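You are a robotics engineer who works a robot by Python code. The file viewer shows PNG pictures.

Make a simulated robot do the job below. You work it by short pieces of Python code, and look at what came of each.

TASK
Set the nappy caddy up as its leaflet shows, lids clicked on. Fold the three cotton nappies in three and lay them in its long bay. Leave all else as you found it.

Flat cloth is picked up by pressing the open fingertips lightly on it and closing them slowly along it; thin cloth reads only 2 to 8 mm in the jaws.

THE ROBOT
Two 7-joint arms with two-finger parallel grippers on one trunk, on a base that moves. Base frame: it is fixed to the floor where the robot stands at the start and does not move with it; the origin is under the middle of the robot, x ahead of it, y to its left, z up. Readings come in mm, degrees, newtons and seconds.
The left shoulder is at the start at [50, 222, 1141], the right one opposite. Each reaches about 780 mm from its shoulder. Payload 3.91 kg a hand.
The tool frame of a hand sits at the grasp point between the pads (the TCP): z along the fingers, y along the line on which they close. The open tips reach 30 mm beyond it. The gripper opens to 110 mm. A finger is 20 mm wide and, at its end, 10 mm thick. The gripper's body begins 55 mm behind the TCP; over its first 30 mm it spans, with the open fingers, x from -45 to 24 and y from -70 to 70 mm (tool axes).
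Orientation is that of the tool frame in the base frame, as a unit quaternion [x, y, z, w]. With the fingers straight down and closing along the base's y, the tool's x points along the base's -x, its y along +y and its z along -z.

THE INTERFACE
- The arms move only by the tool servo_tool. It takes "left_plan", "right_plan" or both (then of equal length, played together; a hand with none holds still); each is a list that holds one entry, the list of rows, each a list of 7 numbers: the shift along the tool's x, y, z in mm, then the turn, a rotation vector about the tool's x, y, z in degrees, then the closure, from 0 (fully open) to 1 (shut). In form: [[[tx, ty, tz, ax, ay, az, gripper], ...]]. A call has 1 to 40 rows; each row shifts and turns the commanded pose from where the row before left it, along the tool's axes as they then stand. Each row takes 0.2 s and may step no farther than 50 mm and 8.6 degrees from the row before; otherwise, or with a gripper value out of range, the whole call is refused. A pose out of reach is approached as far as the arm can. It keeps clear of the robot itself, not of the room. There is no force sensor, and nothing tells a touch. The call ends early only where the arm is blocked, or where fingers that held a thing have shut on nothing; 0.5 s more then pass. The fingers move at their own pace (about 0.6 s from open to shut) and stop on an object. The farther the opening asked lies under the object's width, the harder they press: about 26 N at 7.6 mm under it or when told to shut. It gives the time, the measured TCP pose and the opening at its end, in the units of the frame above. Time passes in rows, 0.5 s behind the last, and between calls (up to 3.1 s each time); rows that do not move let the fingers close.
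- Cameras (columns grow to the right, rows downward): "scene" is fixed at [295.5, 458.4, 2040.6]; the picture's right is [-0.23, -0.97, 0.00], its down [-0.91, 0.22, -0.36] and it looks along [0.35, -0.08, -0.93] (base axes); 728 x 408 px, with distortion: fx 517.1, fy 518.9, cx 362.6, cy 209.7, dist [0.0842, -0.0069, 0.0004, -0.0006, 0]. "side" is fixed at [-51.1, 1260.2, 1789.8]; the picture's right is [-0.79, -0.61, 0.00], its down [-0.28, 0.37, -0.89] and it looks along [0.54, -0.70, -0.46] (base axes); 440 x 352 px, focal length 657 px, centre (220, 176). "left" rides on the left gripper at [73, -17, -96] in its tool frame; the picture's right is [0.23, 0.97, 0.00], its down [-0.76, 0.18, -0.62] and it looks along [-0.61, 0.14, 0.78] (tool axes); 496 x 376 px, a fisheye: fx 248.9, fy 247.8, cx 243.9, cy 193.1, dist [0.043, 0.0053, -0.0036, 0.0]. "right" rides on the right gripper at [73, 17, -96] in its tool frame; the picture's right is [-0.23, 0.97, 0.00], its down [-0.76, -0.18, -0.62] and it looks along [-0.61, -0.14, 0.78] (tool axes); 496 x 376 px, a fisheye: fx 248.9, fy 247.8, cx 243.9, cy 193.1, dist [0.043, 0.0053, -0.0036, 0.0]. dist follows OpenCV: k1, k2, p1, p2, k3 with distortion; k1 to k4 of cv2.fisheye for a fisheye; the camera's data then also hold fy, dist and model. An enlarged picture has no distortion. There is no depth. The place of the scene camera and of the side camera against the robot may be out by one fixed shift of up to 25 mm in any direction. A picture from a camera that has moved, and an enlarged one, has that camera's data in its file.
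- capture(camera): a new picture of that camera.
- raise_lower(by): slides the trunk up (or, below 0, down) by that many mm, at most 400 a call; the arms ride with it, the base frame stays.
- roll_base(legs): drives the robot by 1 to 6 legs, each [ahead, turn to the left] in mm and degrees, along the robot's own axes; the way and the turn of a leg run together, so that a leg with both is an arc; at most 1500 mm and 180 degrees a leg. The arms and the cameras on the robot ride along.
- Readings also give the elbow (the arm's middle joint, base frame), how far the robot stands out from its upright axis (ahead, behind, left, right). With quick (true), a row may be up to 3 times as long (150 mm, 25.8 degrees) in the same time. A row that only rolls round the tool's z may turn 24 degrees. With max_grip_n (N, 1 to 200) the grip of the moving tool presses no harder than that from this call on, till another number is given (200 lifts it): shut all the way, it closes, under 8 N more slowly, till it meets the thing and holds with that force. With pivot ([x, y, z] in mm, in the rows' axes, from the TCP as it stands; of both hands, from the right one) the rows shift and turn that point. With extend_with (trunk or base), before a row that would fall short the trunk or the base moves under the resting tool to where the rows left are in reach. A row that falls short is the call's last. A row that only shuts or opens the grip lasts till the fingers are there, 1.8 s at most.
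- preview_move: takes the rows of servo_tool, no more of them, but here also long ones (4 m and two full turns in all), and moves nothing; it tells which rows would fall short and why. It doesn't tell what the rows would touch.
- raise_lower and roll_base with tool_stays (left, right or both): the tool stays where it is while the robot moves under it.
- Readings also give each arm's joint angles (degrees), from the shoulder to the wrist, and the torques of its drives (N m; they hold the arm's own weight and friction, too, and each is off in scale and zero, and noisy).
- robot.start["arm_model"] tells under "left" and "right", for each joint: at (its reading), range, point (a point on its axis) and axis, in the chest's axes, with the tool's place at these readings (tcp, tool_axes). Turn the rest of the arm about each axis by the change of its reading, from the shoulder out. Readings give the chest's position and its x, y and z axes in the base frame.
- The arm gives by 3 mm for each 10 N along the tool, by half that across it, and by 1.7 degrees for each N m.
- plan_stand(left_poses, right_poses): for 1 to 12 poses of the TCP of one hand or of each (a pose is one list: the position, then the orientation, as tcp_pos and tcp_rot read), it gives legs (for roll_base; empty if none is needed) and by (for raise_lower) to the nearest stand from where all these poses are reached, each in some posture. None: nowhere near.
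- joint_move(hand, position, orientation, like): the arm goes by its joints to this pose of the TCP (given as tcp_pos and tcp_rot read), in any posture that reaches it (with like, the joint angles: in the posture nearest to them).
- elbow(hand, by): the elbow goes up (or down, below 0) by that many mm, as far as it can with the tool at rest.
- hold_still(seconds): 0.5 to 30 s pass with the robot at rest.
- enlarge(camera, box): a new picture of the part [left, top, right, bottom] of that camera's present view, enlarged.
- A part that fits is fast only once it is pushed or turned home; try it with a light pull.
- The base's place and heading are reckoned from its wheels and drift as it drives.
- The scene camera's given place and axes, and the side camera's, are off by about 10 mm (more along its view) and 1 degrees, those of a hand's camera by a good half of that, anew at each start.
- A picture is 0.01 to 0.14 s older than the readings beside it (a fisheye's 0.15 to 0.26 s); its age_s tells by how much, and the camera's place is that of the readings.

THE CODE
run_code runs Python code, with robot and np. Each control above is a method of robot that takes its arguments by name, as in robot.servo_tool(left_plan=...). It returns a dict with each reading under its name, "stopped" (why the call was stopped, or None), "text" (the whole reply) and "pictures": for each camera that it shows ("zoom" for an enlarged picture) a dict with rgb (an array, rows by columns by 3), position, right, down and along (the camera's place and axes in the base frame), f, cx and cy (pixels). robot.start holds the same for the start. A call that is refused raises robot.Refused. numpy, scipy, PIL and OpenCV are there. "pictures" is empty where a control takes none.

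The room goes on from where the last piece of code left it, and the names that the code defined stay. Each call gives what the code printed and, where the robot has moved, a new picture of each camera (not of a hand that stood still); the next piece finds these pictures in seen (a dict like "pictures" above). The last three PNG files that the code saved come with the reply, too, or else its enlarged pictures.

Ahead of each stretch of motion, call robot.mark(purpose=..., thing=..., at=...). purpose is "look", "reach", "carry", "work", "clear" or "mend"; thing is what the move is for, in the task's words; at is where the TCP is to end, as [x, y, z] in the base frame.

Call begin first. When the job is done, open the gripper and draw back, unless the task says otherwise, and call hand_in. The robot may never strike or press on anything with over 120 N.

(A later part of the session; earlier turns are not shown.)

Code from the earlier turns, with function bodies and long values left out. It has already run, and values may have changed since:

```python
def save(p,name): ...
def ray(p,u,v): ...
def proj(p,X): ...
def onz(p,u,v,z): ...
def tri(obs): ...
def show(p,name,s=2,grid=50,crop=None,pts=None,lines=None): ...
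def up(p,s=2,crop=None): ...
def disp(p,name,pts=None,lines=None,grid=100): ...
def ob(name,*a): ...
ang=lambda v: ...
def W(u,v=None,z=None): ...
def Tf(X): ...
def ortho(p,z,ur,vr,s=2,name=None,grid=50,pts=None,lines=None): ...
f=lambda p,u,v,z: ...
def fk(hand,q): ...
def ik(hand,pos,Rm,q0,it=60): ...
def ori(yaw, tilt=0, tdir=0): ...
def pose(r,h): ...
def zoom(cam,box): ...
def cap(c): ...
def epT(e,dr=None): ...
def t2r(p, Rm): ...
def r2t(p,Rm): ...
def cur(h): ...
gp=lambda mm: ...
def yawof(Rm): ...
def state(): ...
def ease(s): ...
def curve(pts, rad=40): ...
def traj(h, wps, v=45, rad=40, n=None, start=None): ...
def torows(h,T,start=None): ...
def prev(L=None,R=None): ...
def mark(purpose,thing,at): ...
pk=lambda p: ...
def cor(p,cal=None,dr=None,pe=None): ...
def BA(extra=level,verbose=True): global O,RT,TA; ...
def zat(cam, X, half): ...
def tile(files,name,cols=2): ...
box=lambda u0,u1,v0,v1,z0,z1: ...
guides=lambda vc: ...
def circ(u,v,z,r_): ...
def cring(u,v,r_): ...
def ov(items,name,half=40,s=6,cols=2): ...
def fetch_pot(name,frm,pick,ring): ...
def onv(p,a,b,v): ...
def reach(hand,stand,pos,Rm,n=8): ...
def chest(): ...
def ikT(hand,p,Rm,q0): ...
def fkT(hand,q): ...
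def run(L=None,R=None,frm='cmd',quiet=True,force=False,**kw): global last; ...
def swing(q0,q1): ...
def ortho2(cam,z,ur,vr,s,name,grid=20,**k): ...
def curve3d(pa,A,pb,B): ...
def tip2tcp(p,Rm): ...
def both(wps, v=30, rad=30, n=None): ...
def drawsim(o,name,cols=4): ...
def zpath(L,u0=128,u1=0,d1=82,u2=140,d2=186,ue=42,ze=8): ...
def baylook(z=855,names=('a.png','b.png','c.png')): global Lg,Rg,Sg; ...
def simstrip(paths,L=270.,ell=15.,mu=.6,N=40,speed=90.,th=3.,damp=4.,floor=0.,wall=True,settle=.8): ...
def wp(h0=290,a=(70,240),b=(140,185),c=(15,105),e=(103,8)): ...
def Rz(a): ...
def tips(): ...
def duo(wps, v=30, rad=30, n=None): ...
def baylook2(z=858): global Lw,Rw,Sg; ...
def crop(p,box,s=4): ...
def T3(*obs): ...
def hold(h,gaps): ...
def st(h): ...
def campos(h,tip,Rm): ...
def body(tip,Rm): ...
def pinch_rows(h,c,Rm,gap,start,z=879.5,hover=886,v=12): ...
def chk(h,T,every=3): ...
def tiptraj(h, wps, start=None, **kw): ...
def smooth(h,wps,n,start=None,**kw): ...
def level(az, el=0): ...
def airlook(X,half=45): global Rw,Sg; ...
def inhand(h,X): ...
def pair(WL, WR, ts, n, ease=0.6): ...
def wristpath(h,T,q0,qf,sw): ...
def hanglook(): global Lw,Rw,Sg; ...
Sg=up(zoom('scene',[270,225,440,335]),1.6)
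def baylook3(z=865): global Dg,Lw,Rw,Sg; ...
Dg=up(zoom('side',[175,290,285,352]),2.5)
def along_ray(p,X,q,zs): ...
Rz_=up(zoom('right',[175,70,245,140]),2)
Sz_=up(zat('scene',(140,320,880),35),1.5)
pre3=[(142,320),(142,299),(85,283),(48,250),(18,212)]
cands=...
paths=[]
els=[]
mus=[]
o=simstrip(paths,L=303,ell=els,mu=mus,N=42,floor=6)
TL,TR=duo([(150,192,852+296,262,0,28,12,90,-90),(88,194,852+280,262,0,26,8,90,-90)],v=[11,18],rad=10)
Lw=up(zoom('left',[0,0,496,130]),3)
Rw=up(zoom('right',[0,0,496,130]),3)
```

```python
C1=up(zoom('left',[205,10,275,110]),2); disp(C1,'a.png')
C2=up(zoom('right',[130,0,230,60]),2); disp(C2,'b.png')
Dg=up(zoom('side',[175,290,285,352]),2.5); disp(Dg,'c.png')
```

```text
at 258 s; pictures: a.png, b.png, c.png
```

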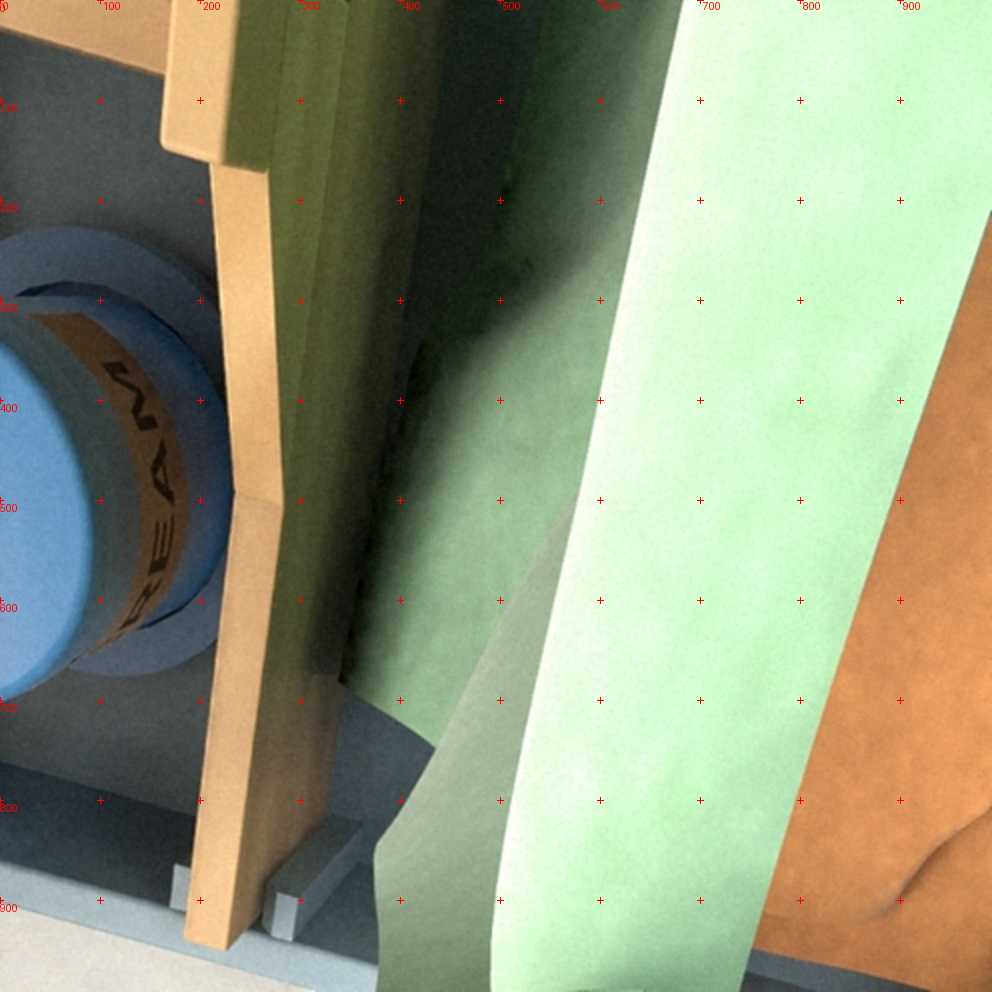

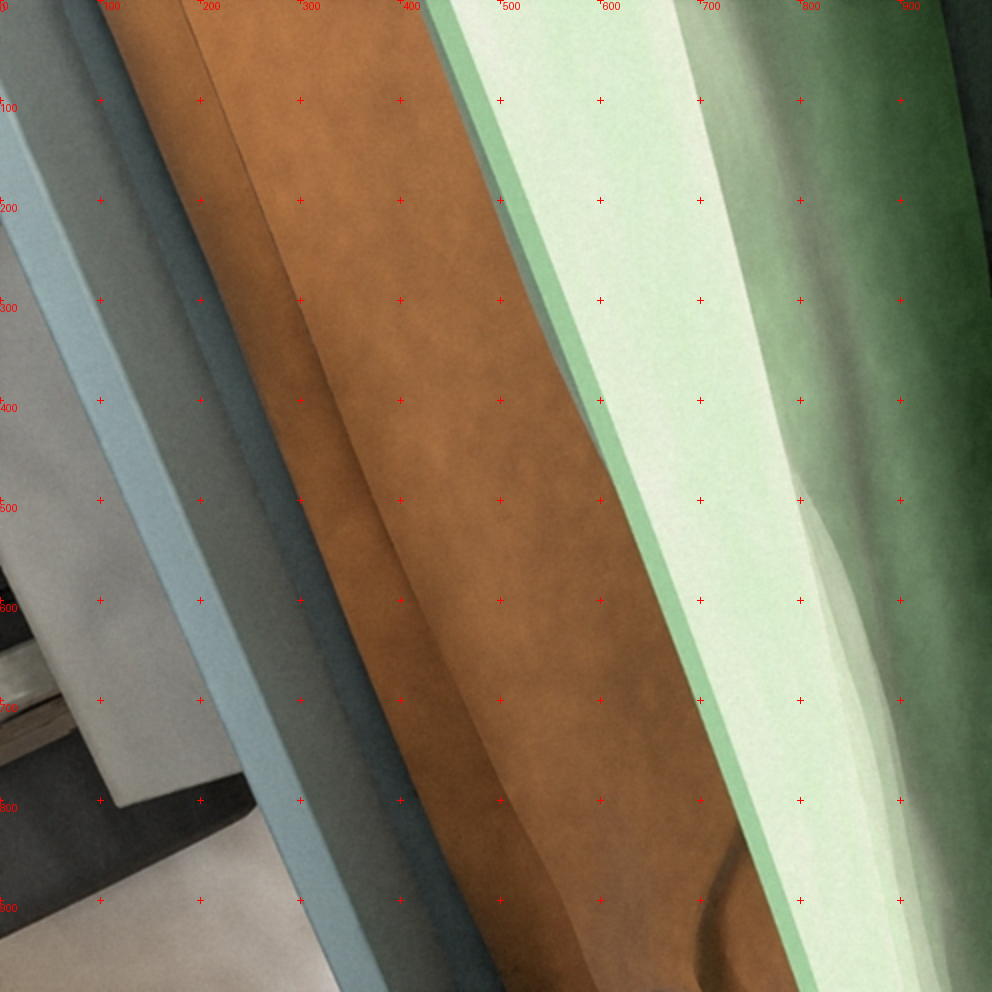

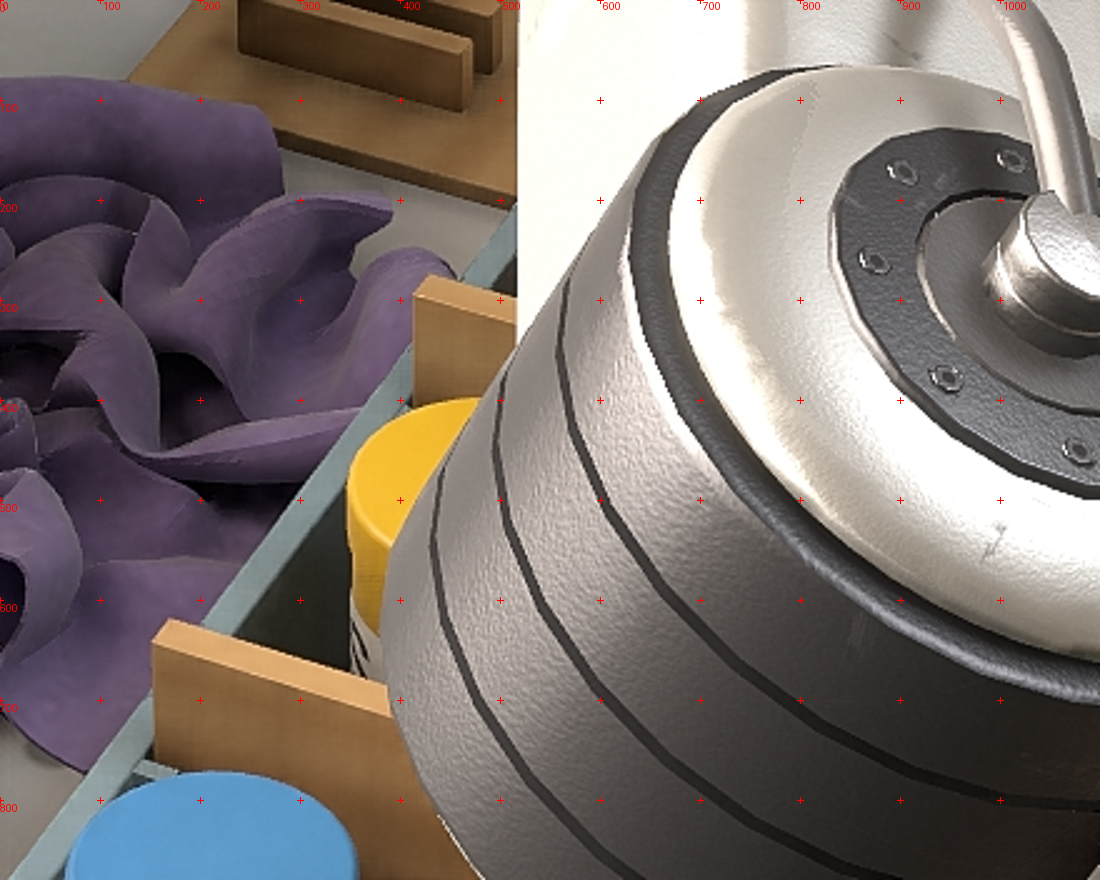

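```python
mark('work','green cotton nappy: lay first third in the long bay',(22,195,1104))
TL,TR=duo([(52,195,852+254,262,4,18,4,90,-90),(22,195,852+218,262,4,14,0,90,-90)],v=20,rad=30)
run(L=TL,R=TR)
baylook3(862)
Lw=up(zoom('left',[0,0,496,130]),3); Rw=up(zoom('right',[0,0,496,130]),3)
ortho(Lw,860,(0,170),(0,385),3.5,'b.png',grid=20); ortho(Rw,860,(0,170),(0,385),3.5,'c.png',grid=20)
```

```text
left 7 rows; at [  18.9  325.7 1099.1] off [-1.1 -0.1  1.6] [-0.5, 0.1, -0.5] gap 1.8 q [112, 10, -92, 105, -69, 86, -4]
right 7 rows; at [  24.    64.3 1112.1] off [0.  0.1 0.6] [0.2, -0.1, -0.1] gap 1.8 q [121, 79, -97, 131, -70, 103, -28]
at 260 s; pictures: scene, right, left, side, a.png, b.png, c.png
```

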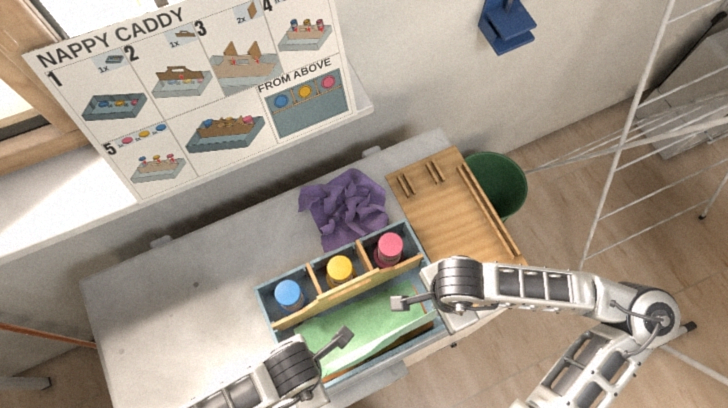

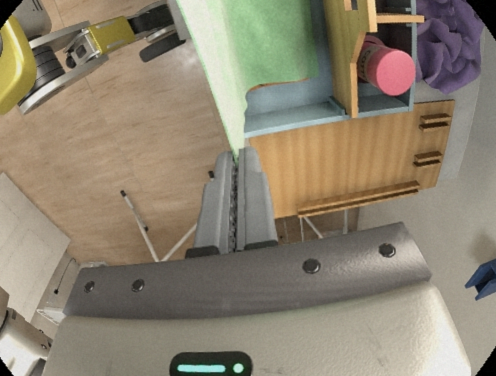

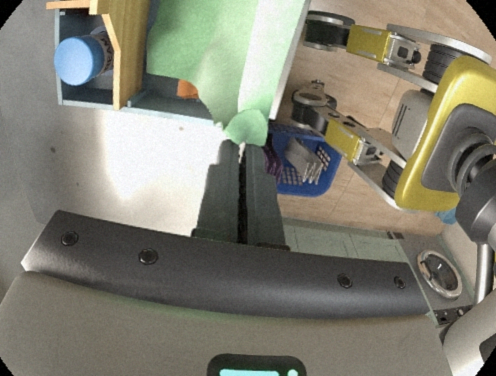

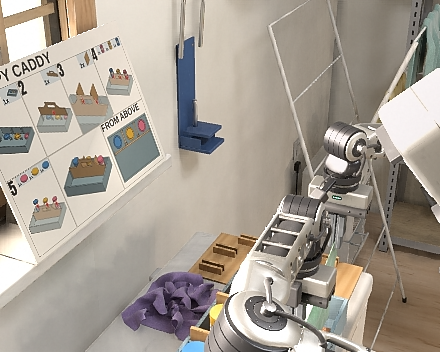

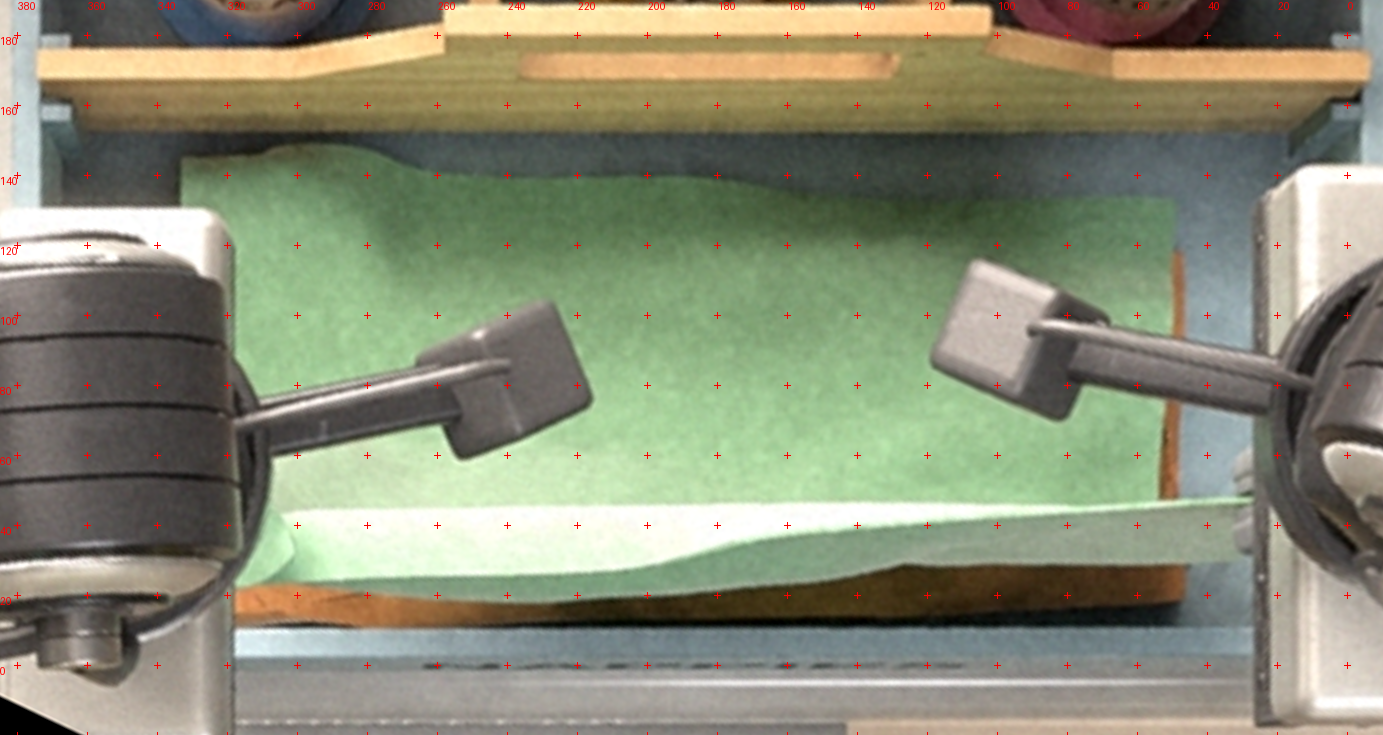

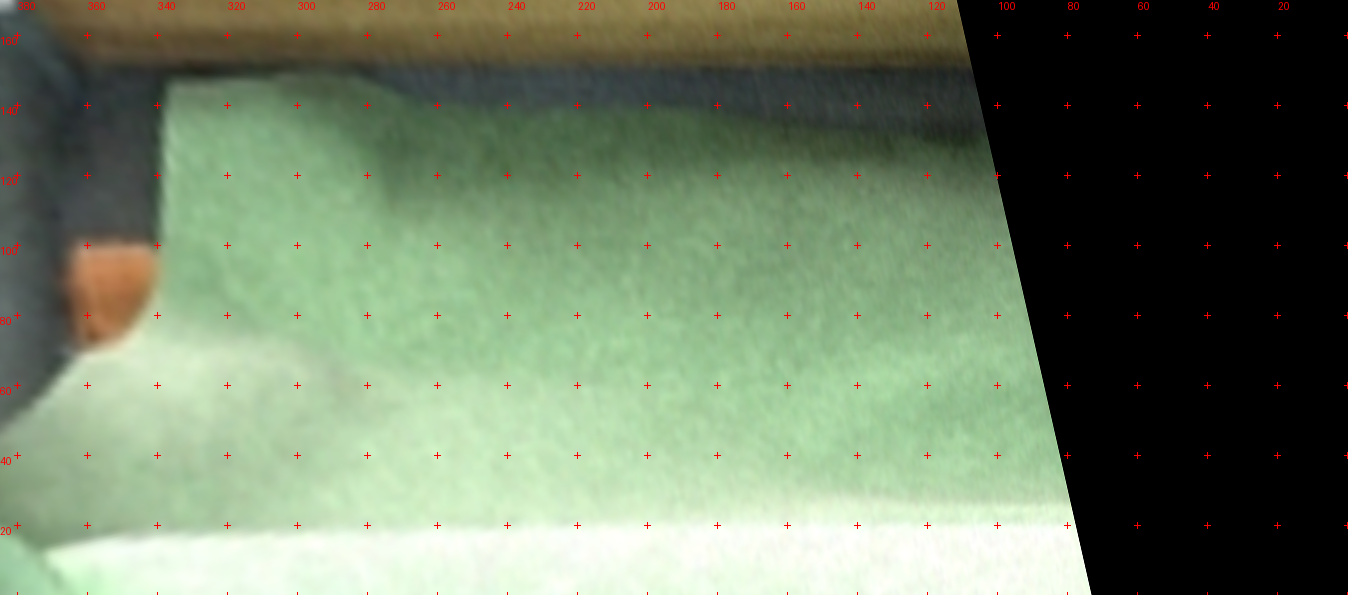

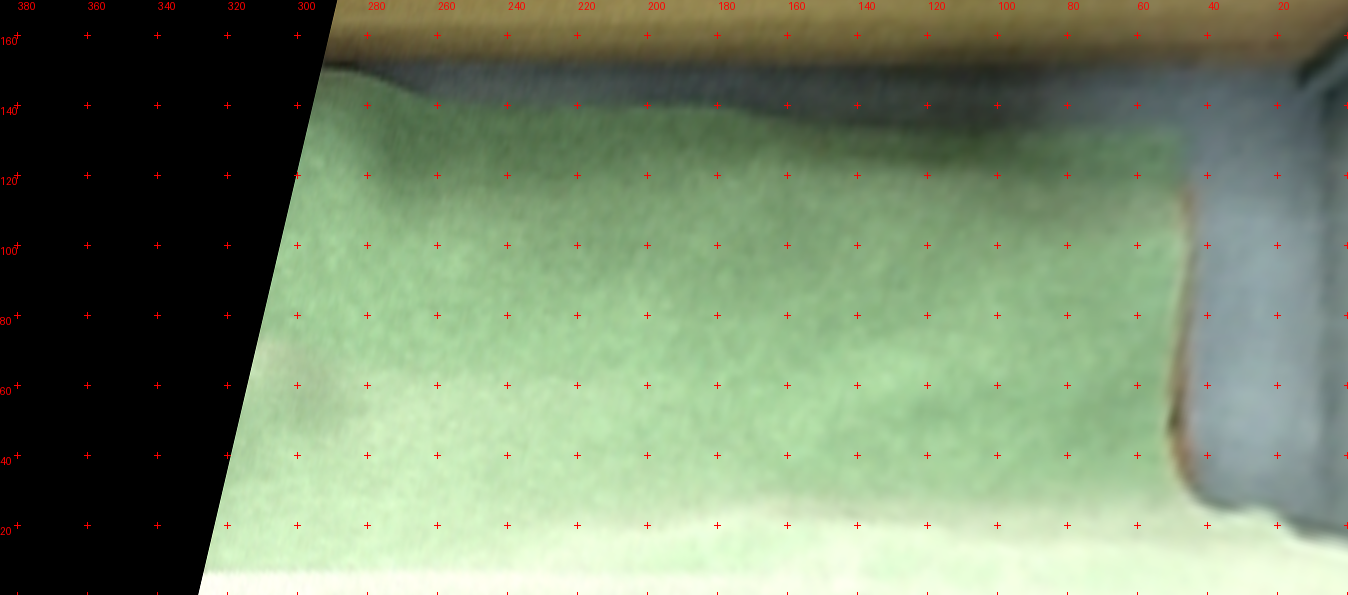

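```python
mark('work','green cotton nappy: start the first fold',(24,195,1082))
TL,TR=duo([(24,196,852+196,261,10,20,0,135,-90)],n=9)
run(L=TL,R=TR)
baylook3(862)
```

```text
left 9 rows; at [  18.2  326.5 1074.3] off [-0.8  0.5  1.8] [-0.3, 0.0, -0.3] gap 2.2 q [114, 10, -98, 107, -68, 80, 41]
right 9 rows; at [  29.1   66.9 1092.8] off [0.1 0.9 0.3] [0.2, -0.0, -0.1] gap 1.8 q [118, 79, -98, 132, -73, 100, -28]
at 263 s; pictures: scene, right, left, side, a.png, b.png, c.png
```

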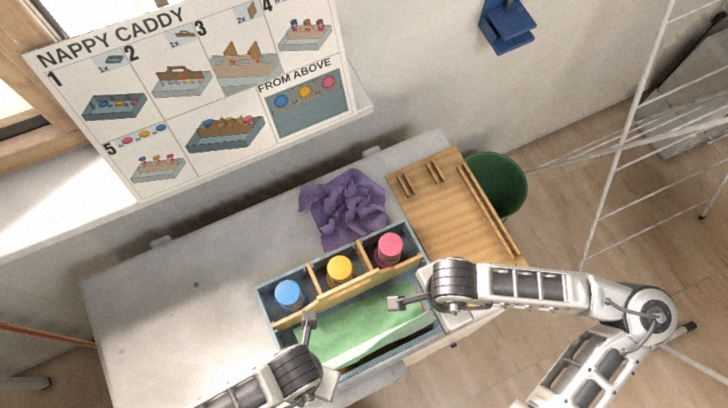

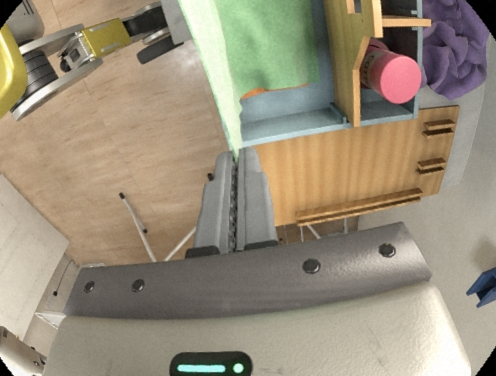

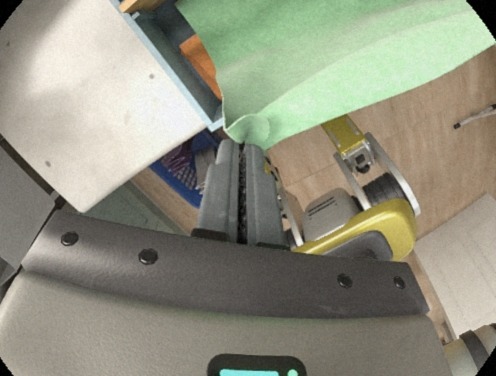

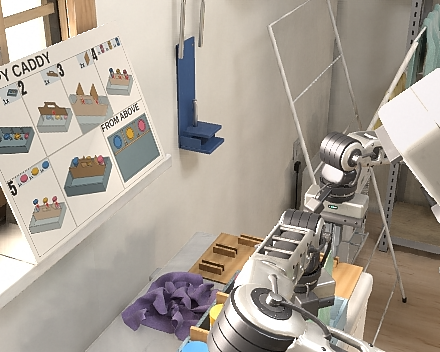

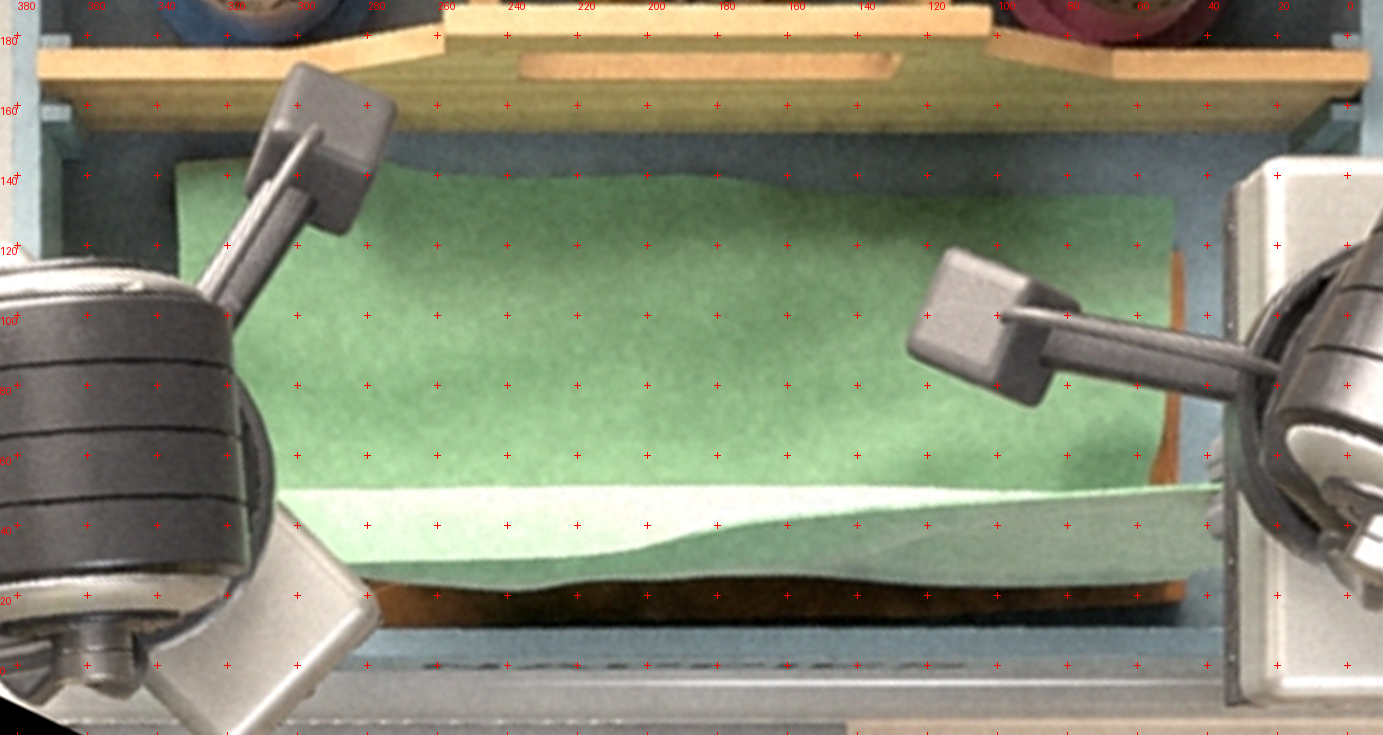

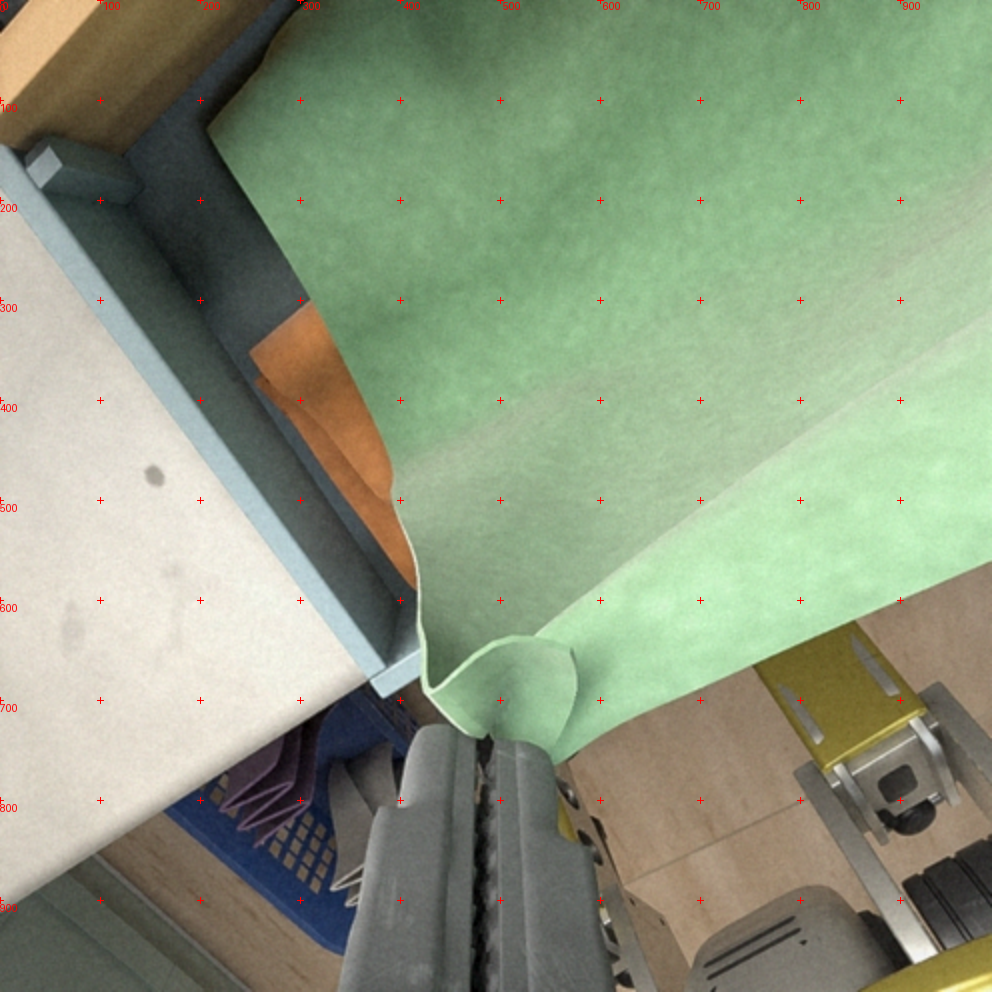

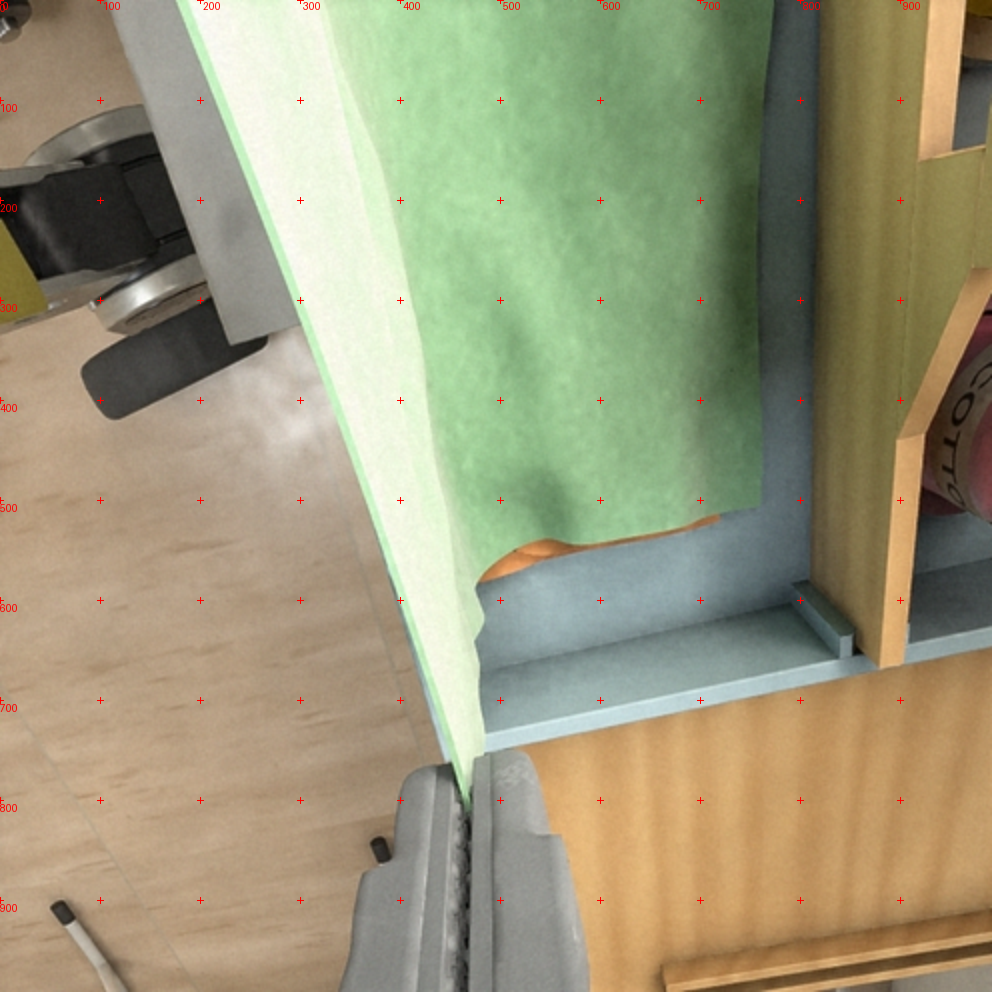

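```python
mark('work','green cotton nappy: fold the middle third over',(127,196,1006))
TL,TR=duo([(48,196,852+190,261,8,16,2,135,-90),(95,196,852+163,261,8,14,5,135,-90),(132,196,852+120,261,8,12,8,135,-90)],v=20,rad=30)
run(L=TL,R=TR)
baylook3(868)
```

```text
left 9 rows; at [ 121.5  326.  1001.1] off [-1.7 -0.3  1. ] [-0.5, 0.3, -0.3] gap 1.8 q [106, 5, -108, 91, -82, 71, 31]
right 9 rows; at [ 130.8   66.3 1012.4] off [-0.4  0.6  0.3] [0.2, 0.1, 0.0] gap 1.8 q [106, 71, -107, 118, -92, 82, -36]
at 265 s; pictures: scene, right, left, side, a.png, b.png, c.png
```

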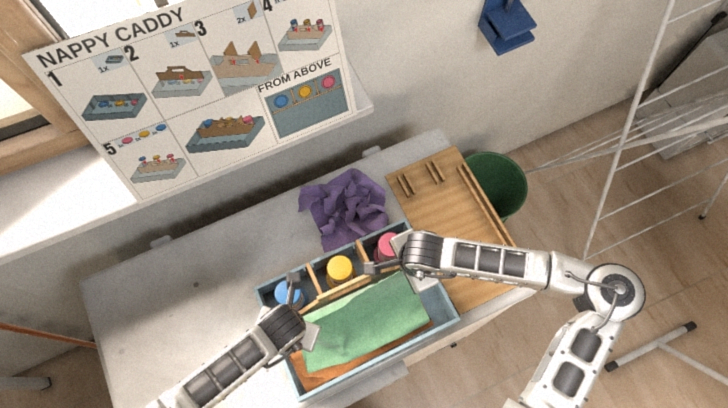

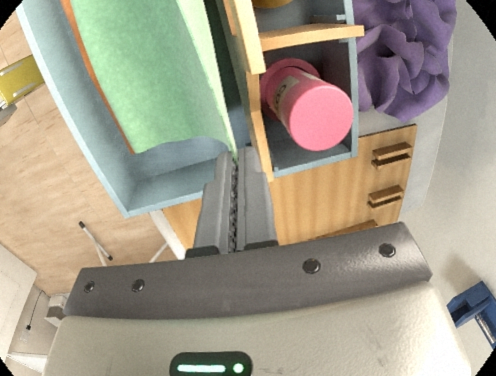

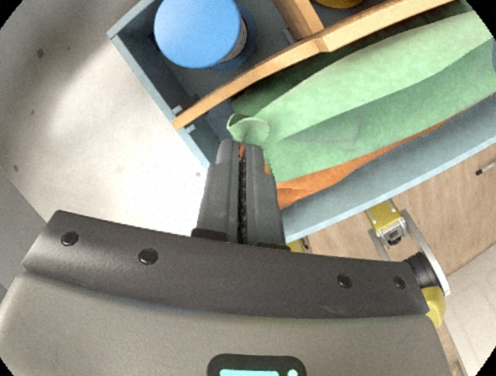

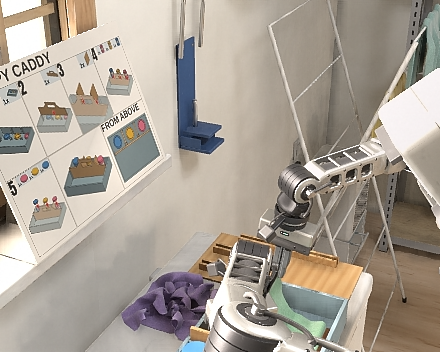

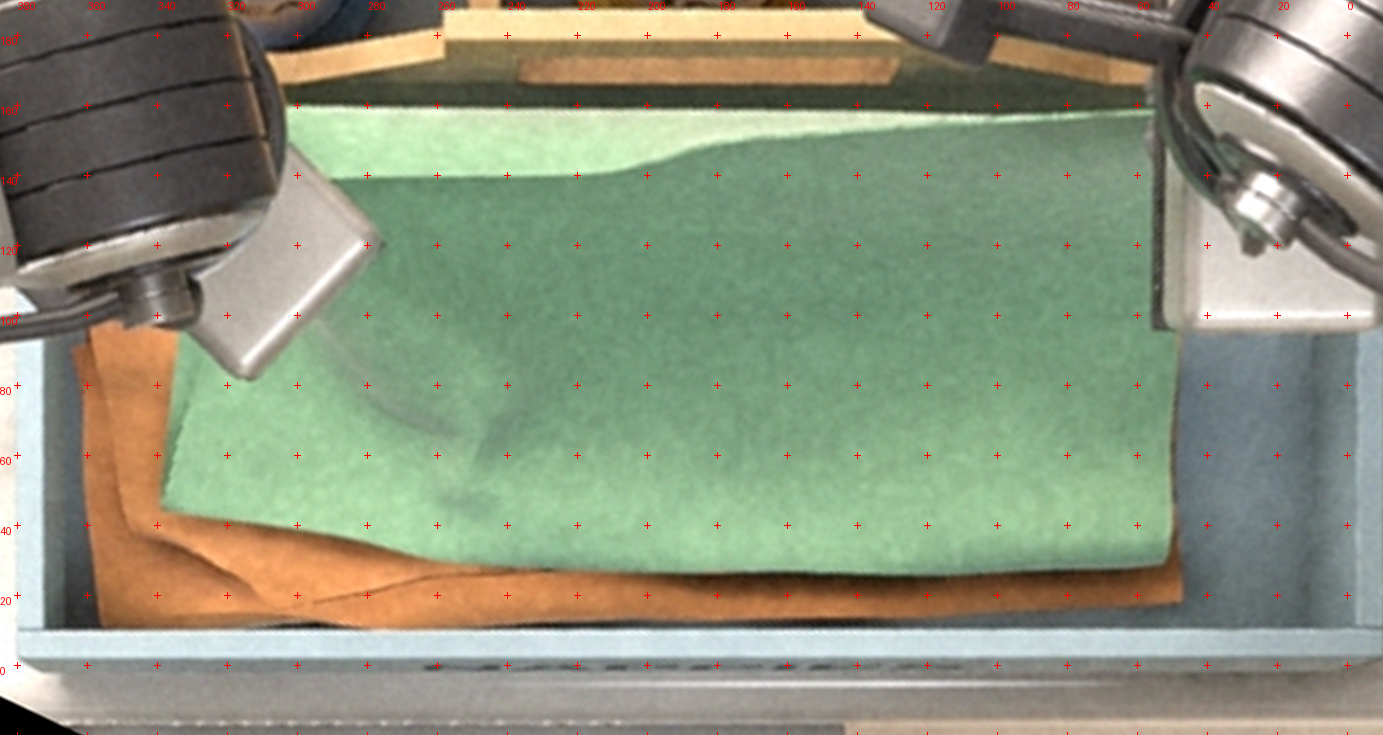

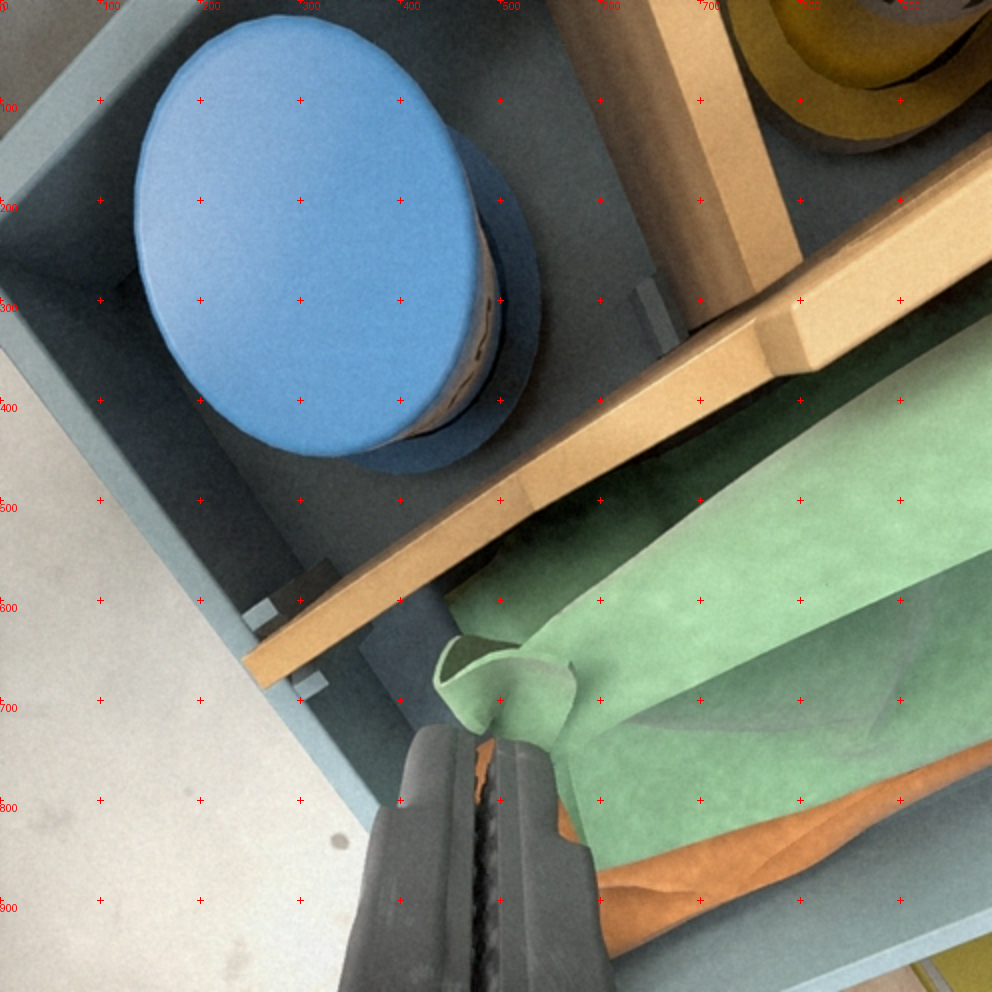

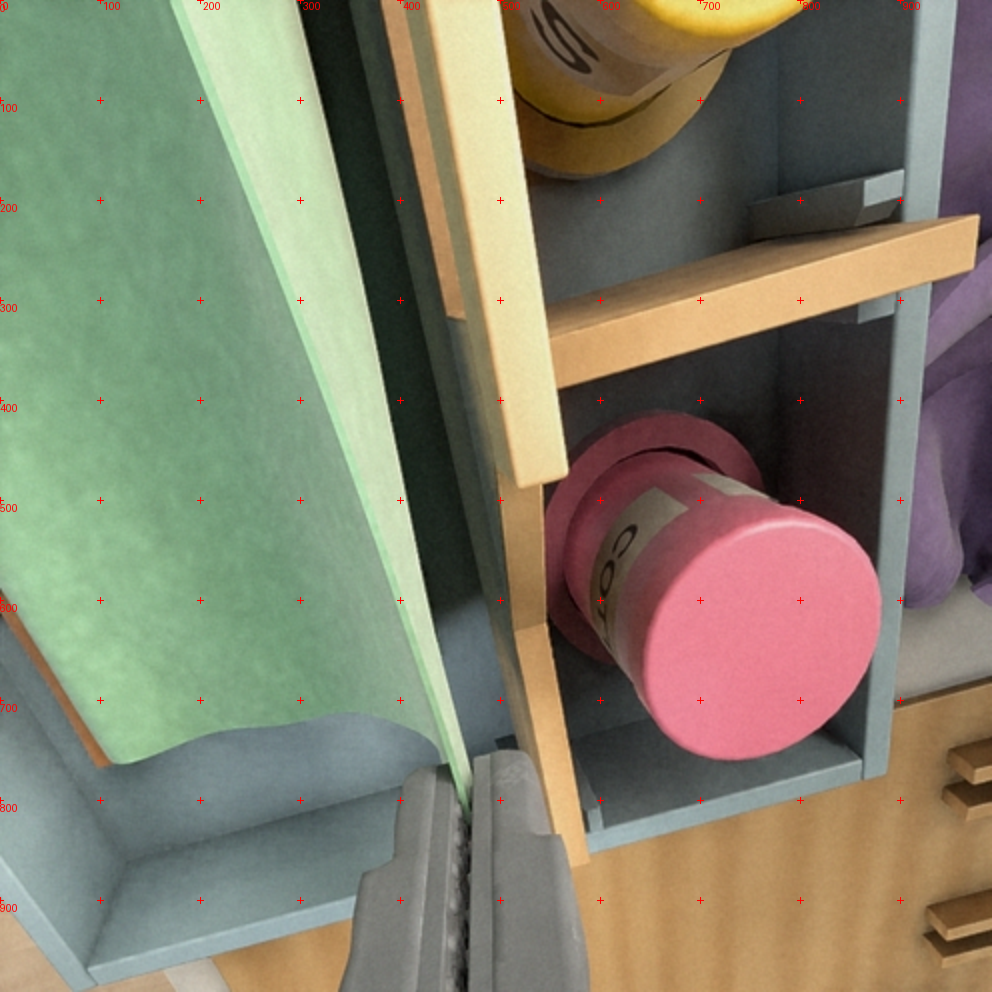

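```python
mark('work','green cotton nappy: fold the last third over',(58,196,916))
TL,TR=duo([(131,196,852+78,261,2,10,6,135,-90),(98,196,852+50,261,-10,5,3,135,-90),(60,196,852+38,261,-16,0,0,135,-90),(60,196,852+29,261,-16,0,0,135,-90)],v=[17,17,15,8],rad=20)
run(L=TL,R=TR)
baylook3(870)
```

```text
left 11 rows; at [ 66.1 326.  916.4] off [-1.9 -0.3  0.9] [-0.2, 0.1, -0.4] gap 1.8 q [97, 4, -113, 96, -85, 67, 36]
right 11 rows; at [ 51.6  66.6 916.3] off [-0.4  0.8  0.8] [0.2, -0.1, 0.1] gap 1.8 q [94, 76, -113, 128, -101, 74, -29]
at 268 s; pictures: scene, right, left, side, a.png, b.png, c.png
```

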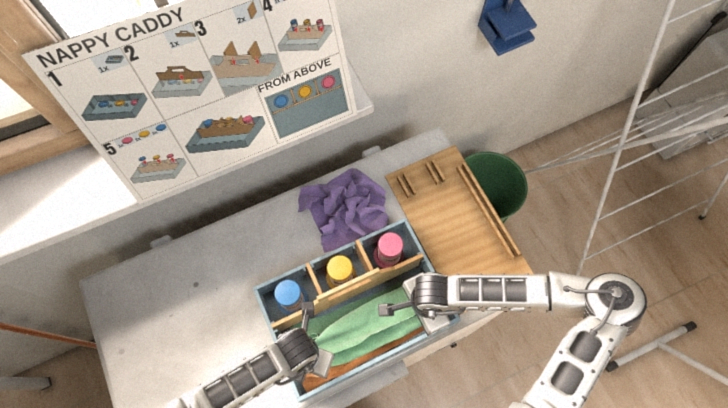

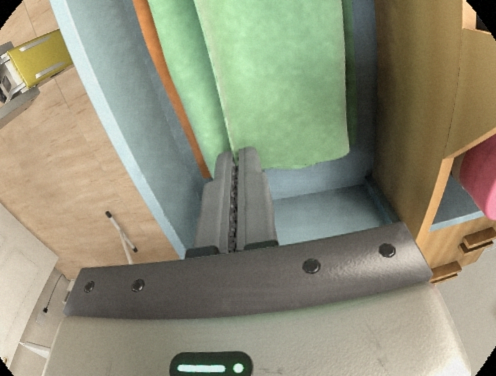

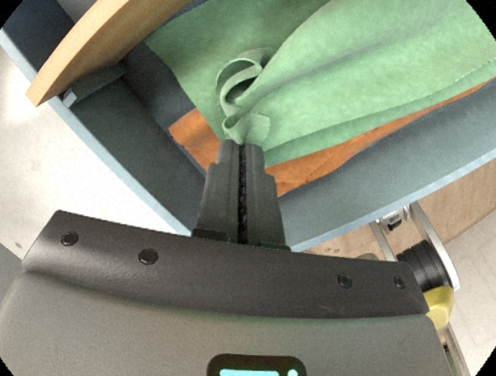

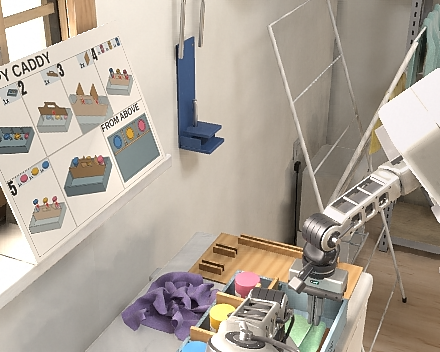

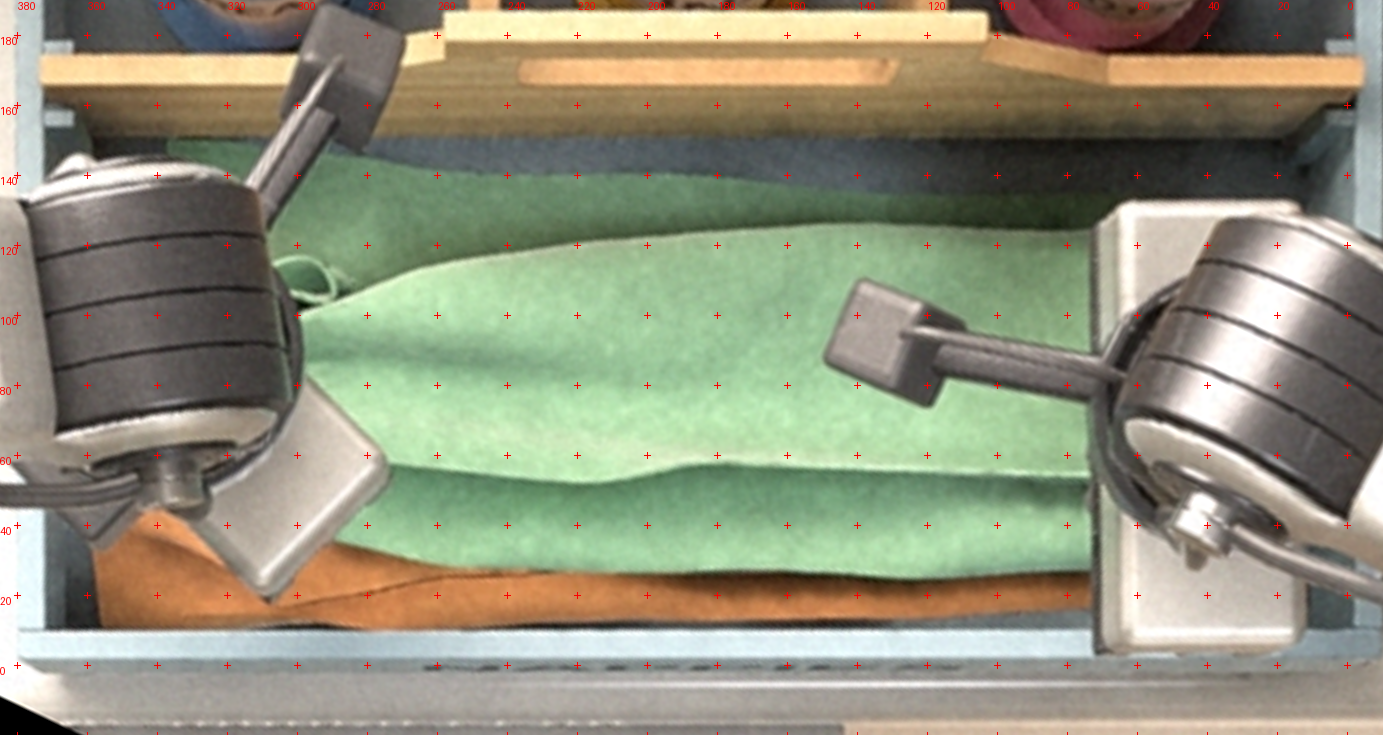

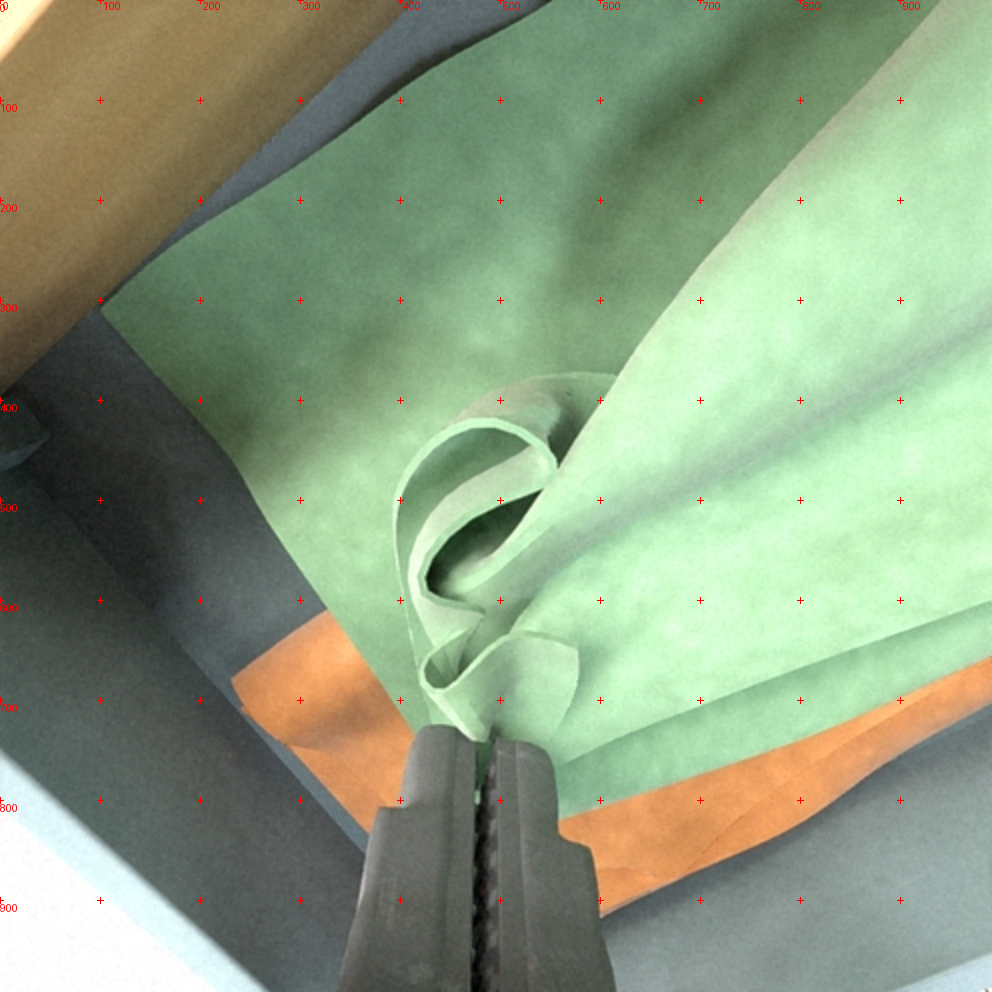

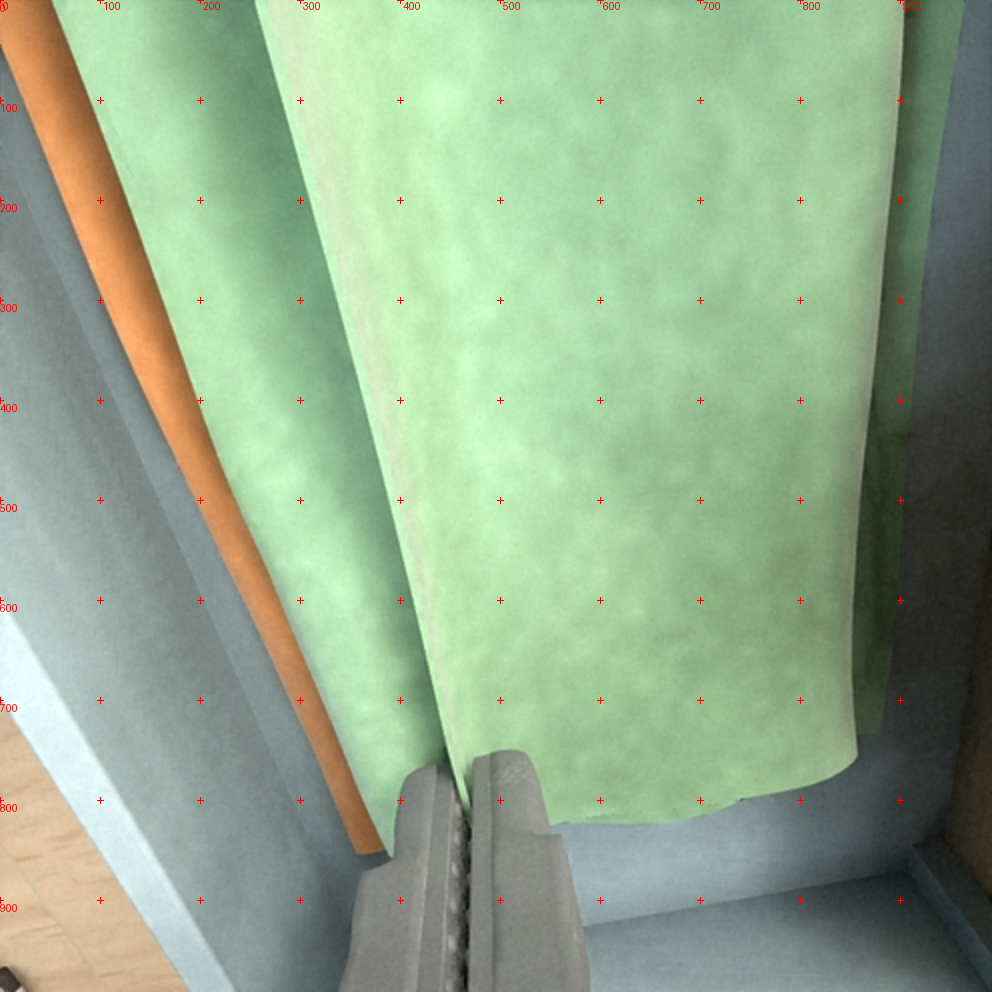

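```python
mark('mend','green cotton nappy: lift the last third to free its left edge',(122,196,1000))
TL,TR=duo([(85,196,852+72,260,-5,4,0,160,-90),(124,196,852+116,260,6,10,4,185,-90)],v=16,rad=30)
run(L=TL,R=TR)
baylook3(870)
```

```text
time: 270.2
left_tcp_pos: [478.0, 546.6, 998.6]
left_tcp_rot: [0.987, 0.155, 0.031, -0.001]
left_finger_gap: 0.0
left_joint angles: [106.0, 3.8, -109.5, 88.3, -76.1, 71.6, 77.4]
left_joint torques: [13.21, 1.0, 5.54, -2.08, -0.08, 0.06, 0.0]
left_elbow: [305.0, 770.0, 1267.0]
right_tcp_pos: [544.6, 293.9, 1007.3]
right_tcp_rot: [0.621, 0.783, 0.025, 0.021]
right_finger_gap: 1.8
right_joint angles: [104.9, 70.3, -106.2, 116.6, -89.5, 83.7, -36.8]
right_joint torques: [8.52, -4.05, 6.1, -3.35, -0.08, 0.01, 0.08]
right_elbow: [398.0, 37.0, 1216.0]
left joints allow a turn about the tool's z of: [250.0, -120.0]
right joints allow a turn about the tool's z of: [200.0, -130.0]
trunk travel left (down, up): [-433.0, 49.0]
robot x, y, heading: [64.1, 441.2, 21.0]
stands out: [520.0, 290.0, 290.0, 560.0]
chest position: [67.5, 441.7, 1191.2]
chest axes: [[0.9353, 0.3537, 0.0], [-0.3537, 0.9353, 0.0], [0.0, 0.0, 1.0]]
stopped in row 10 (left hand): the held thing left the tool; the commanded pose is now the measured one
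Traceback (most recent call last):
  File "code147", line 3, in <module>
    run(L=TL,R=TR)
    ~~~^^^^^^^^^^^
  File "code65", line 15, in run
    raise RuntimeError('stopped')
RuntimeError: stopped
at 270 s; pictures: scene, right, left, side
```

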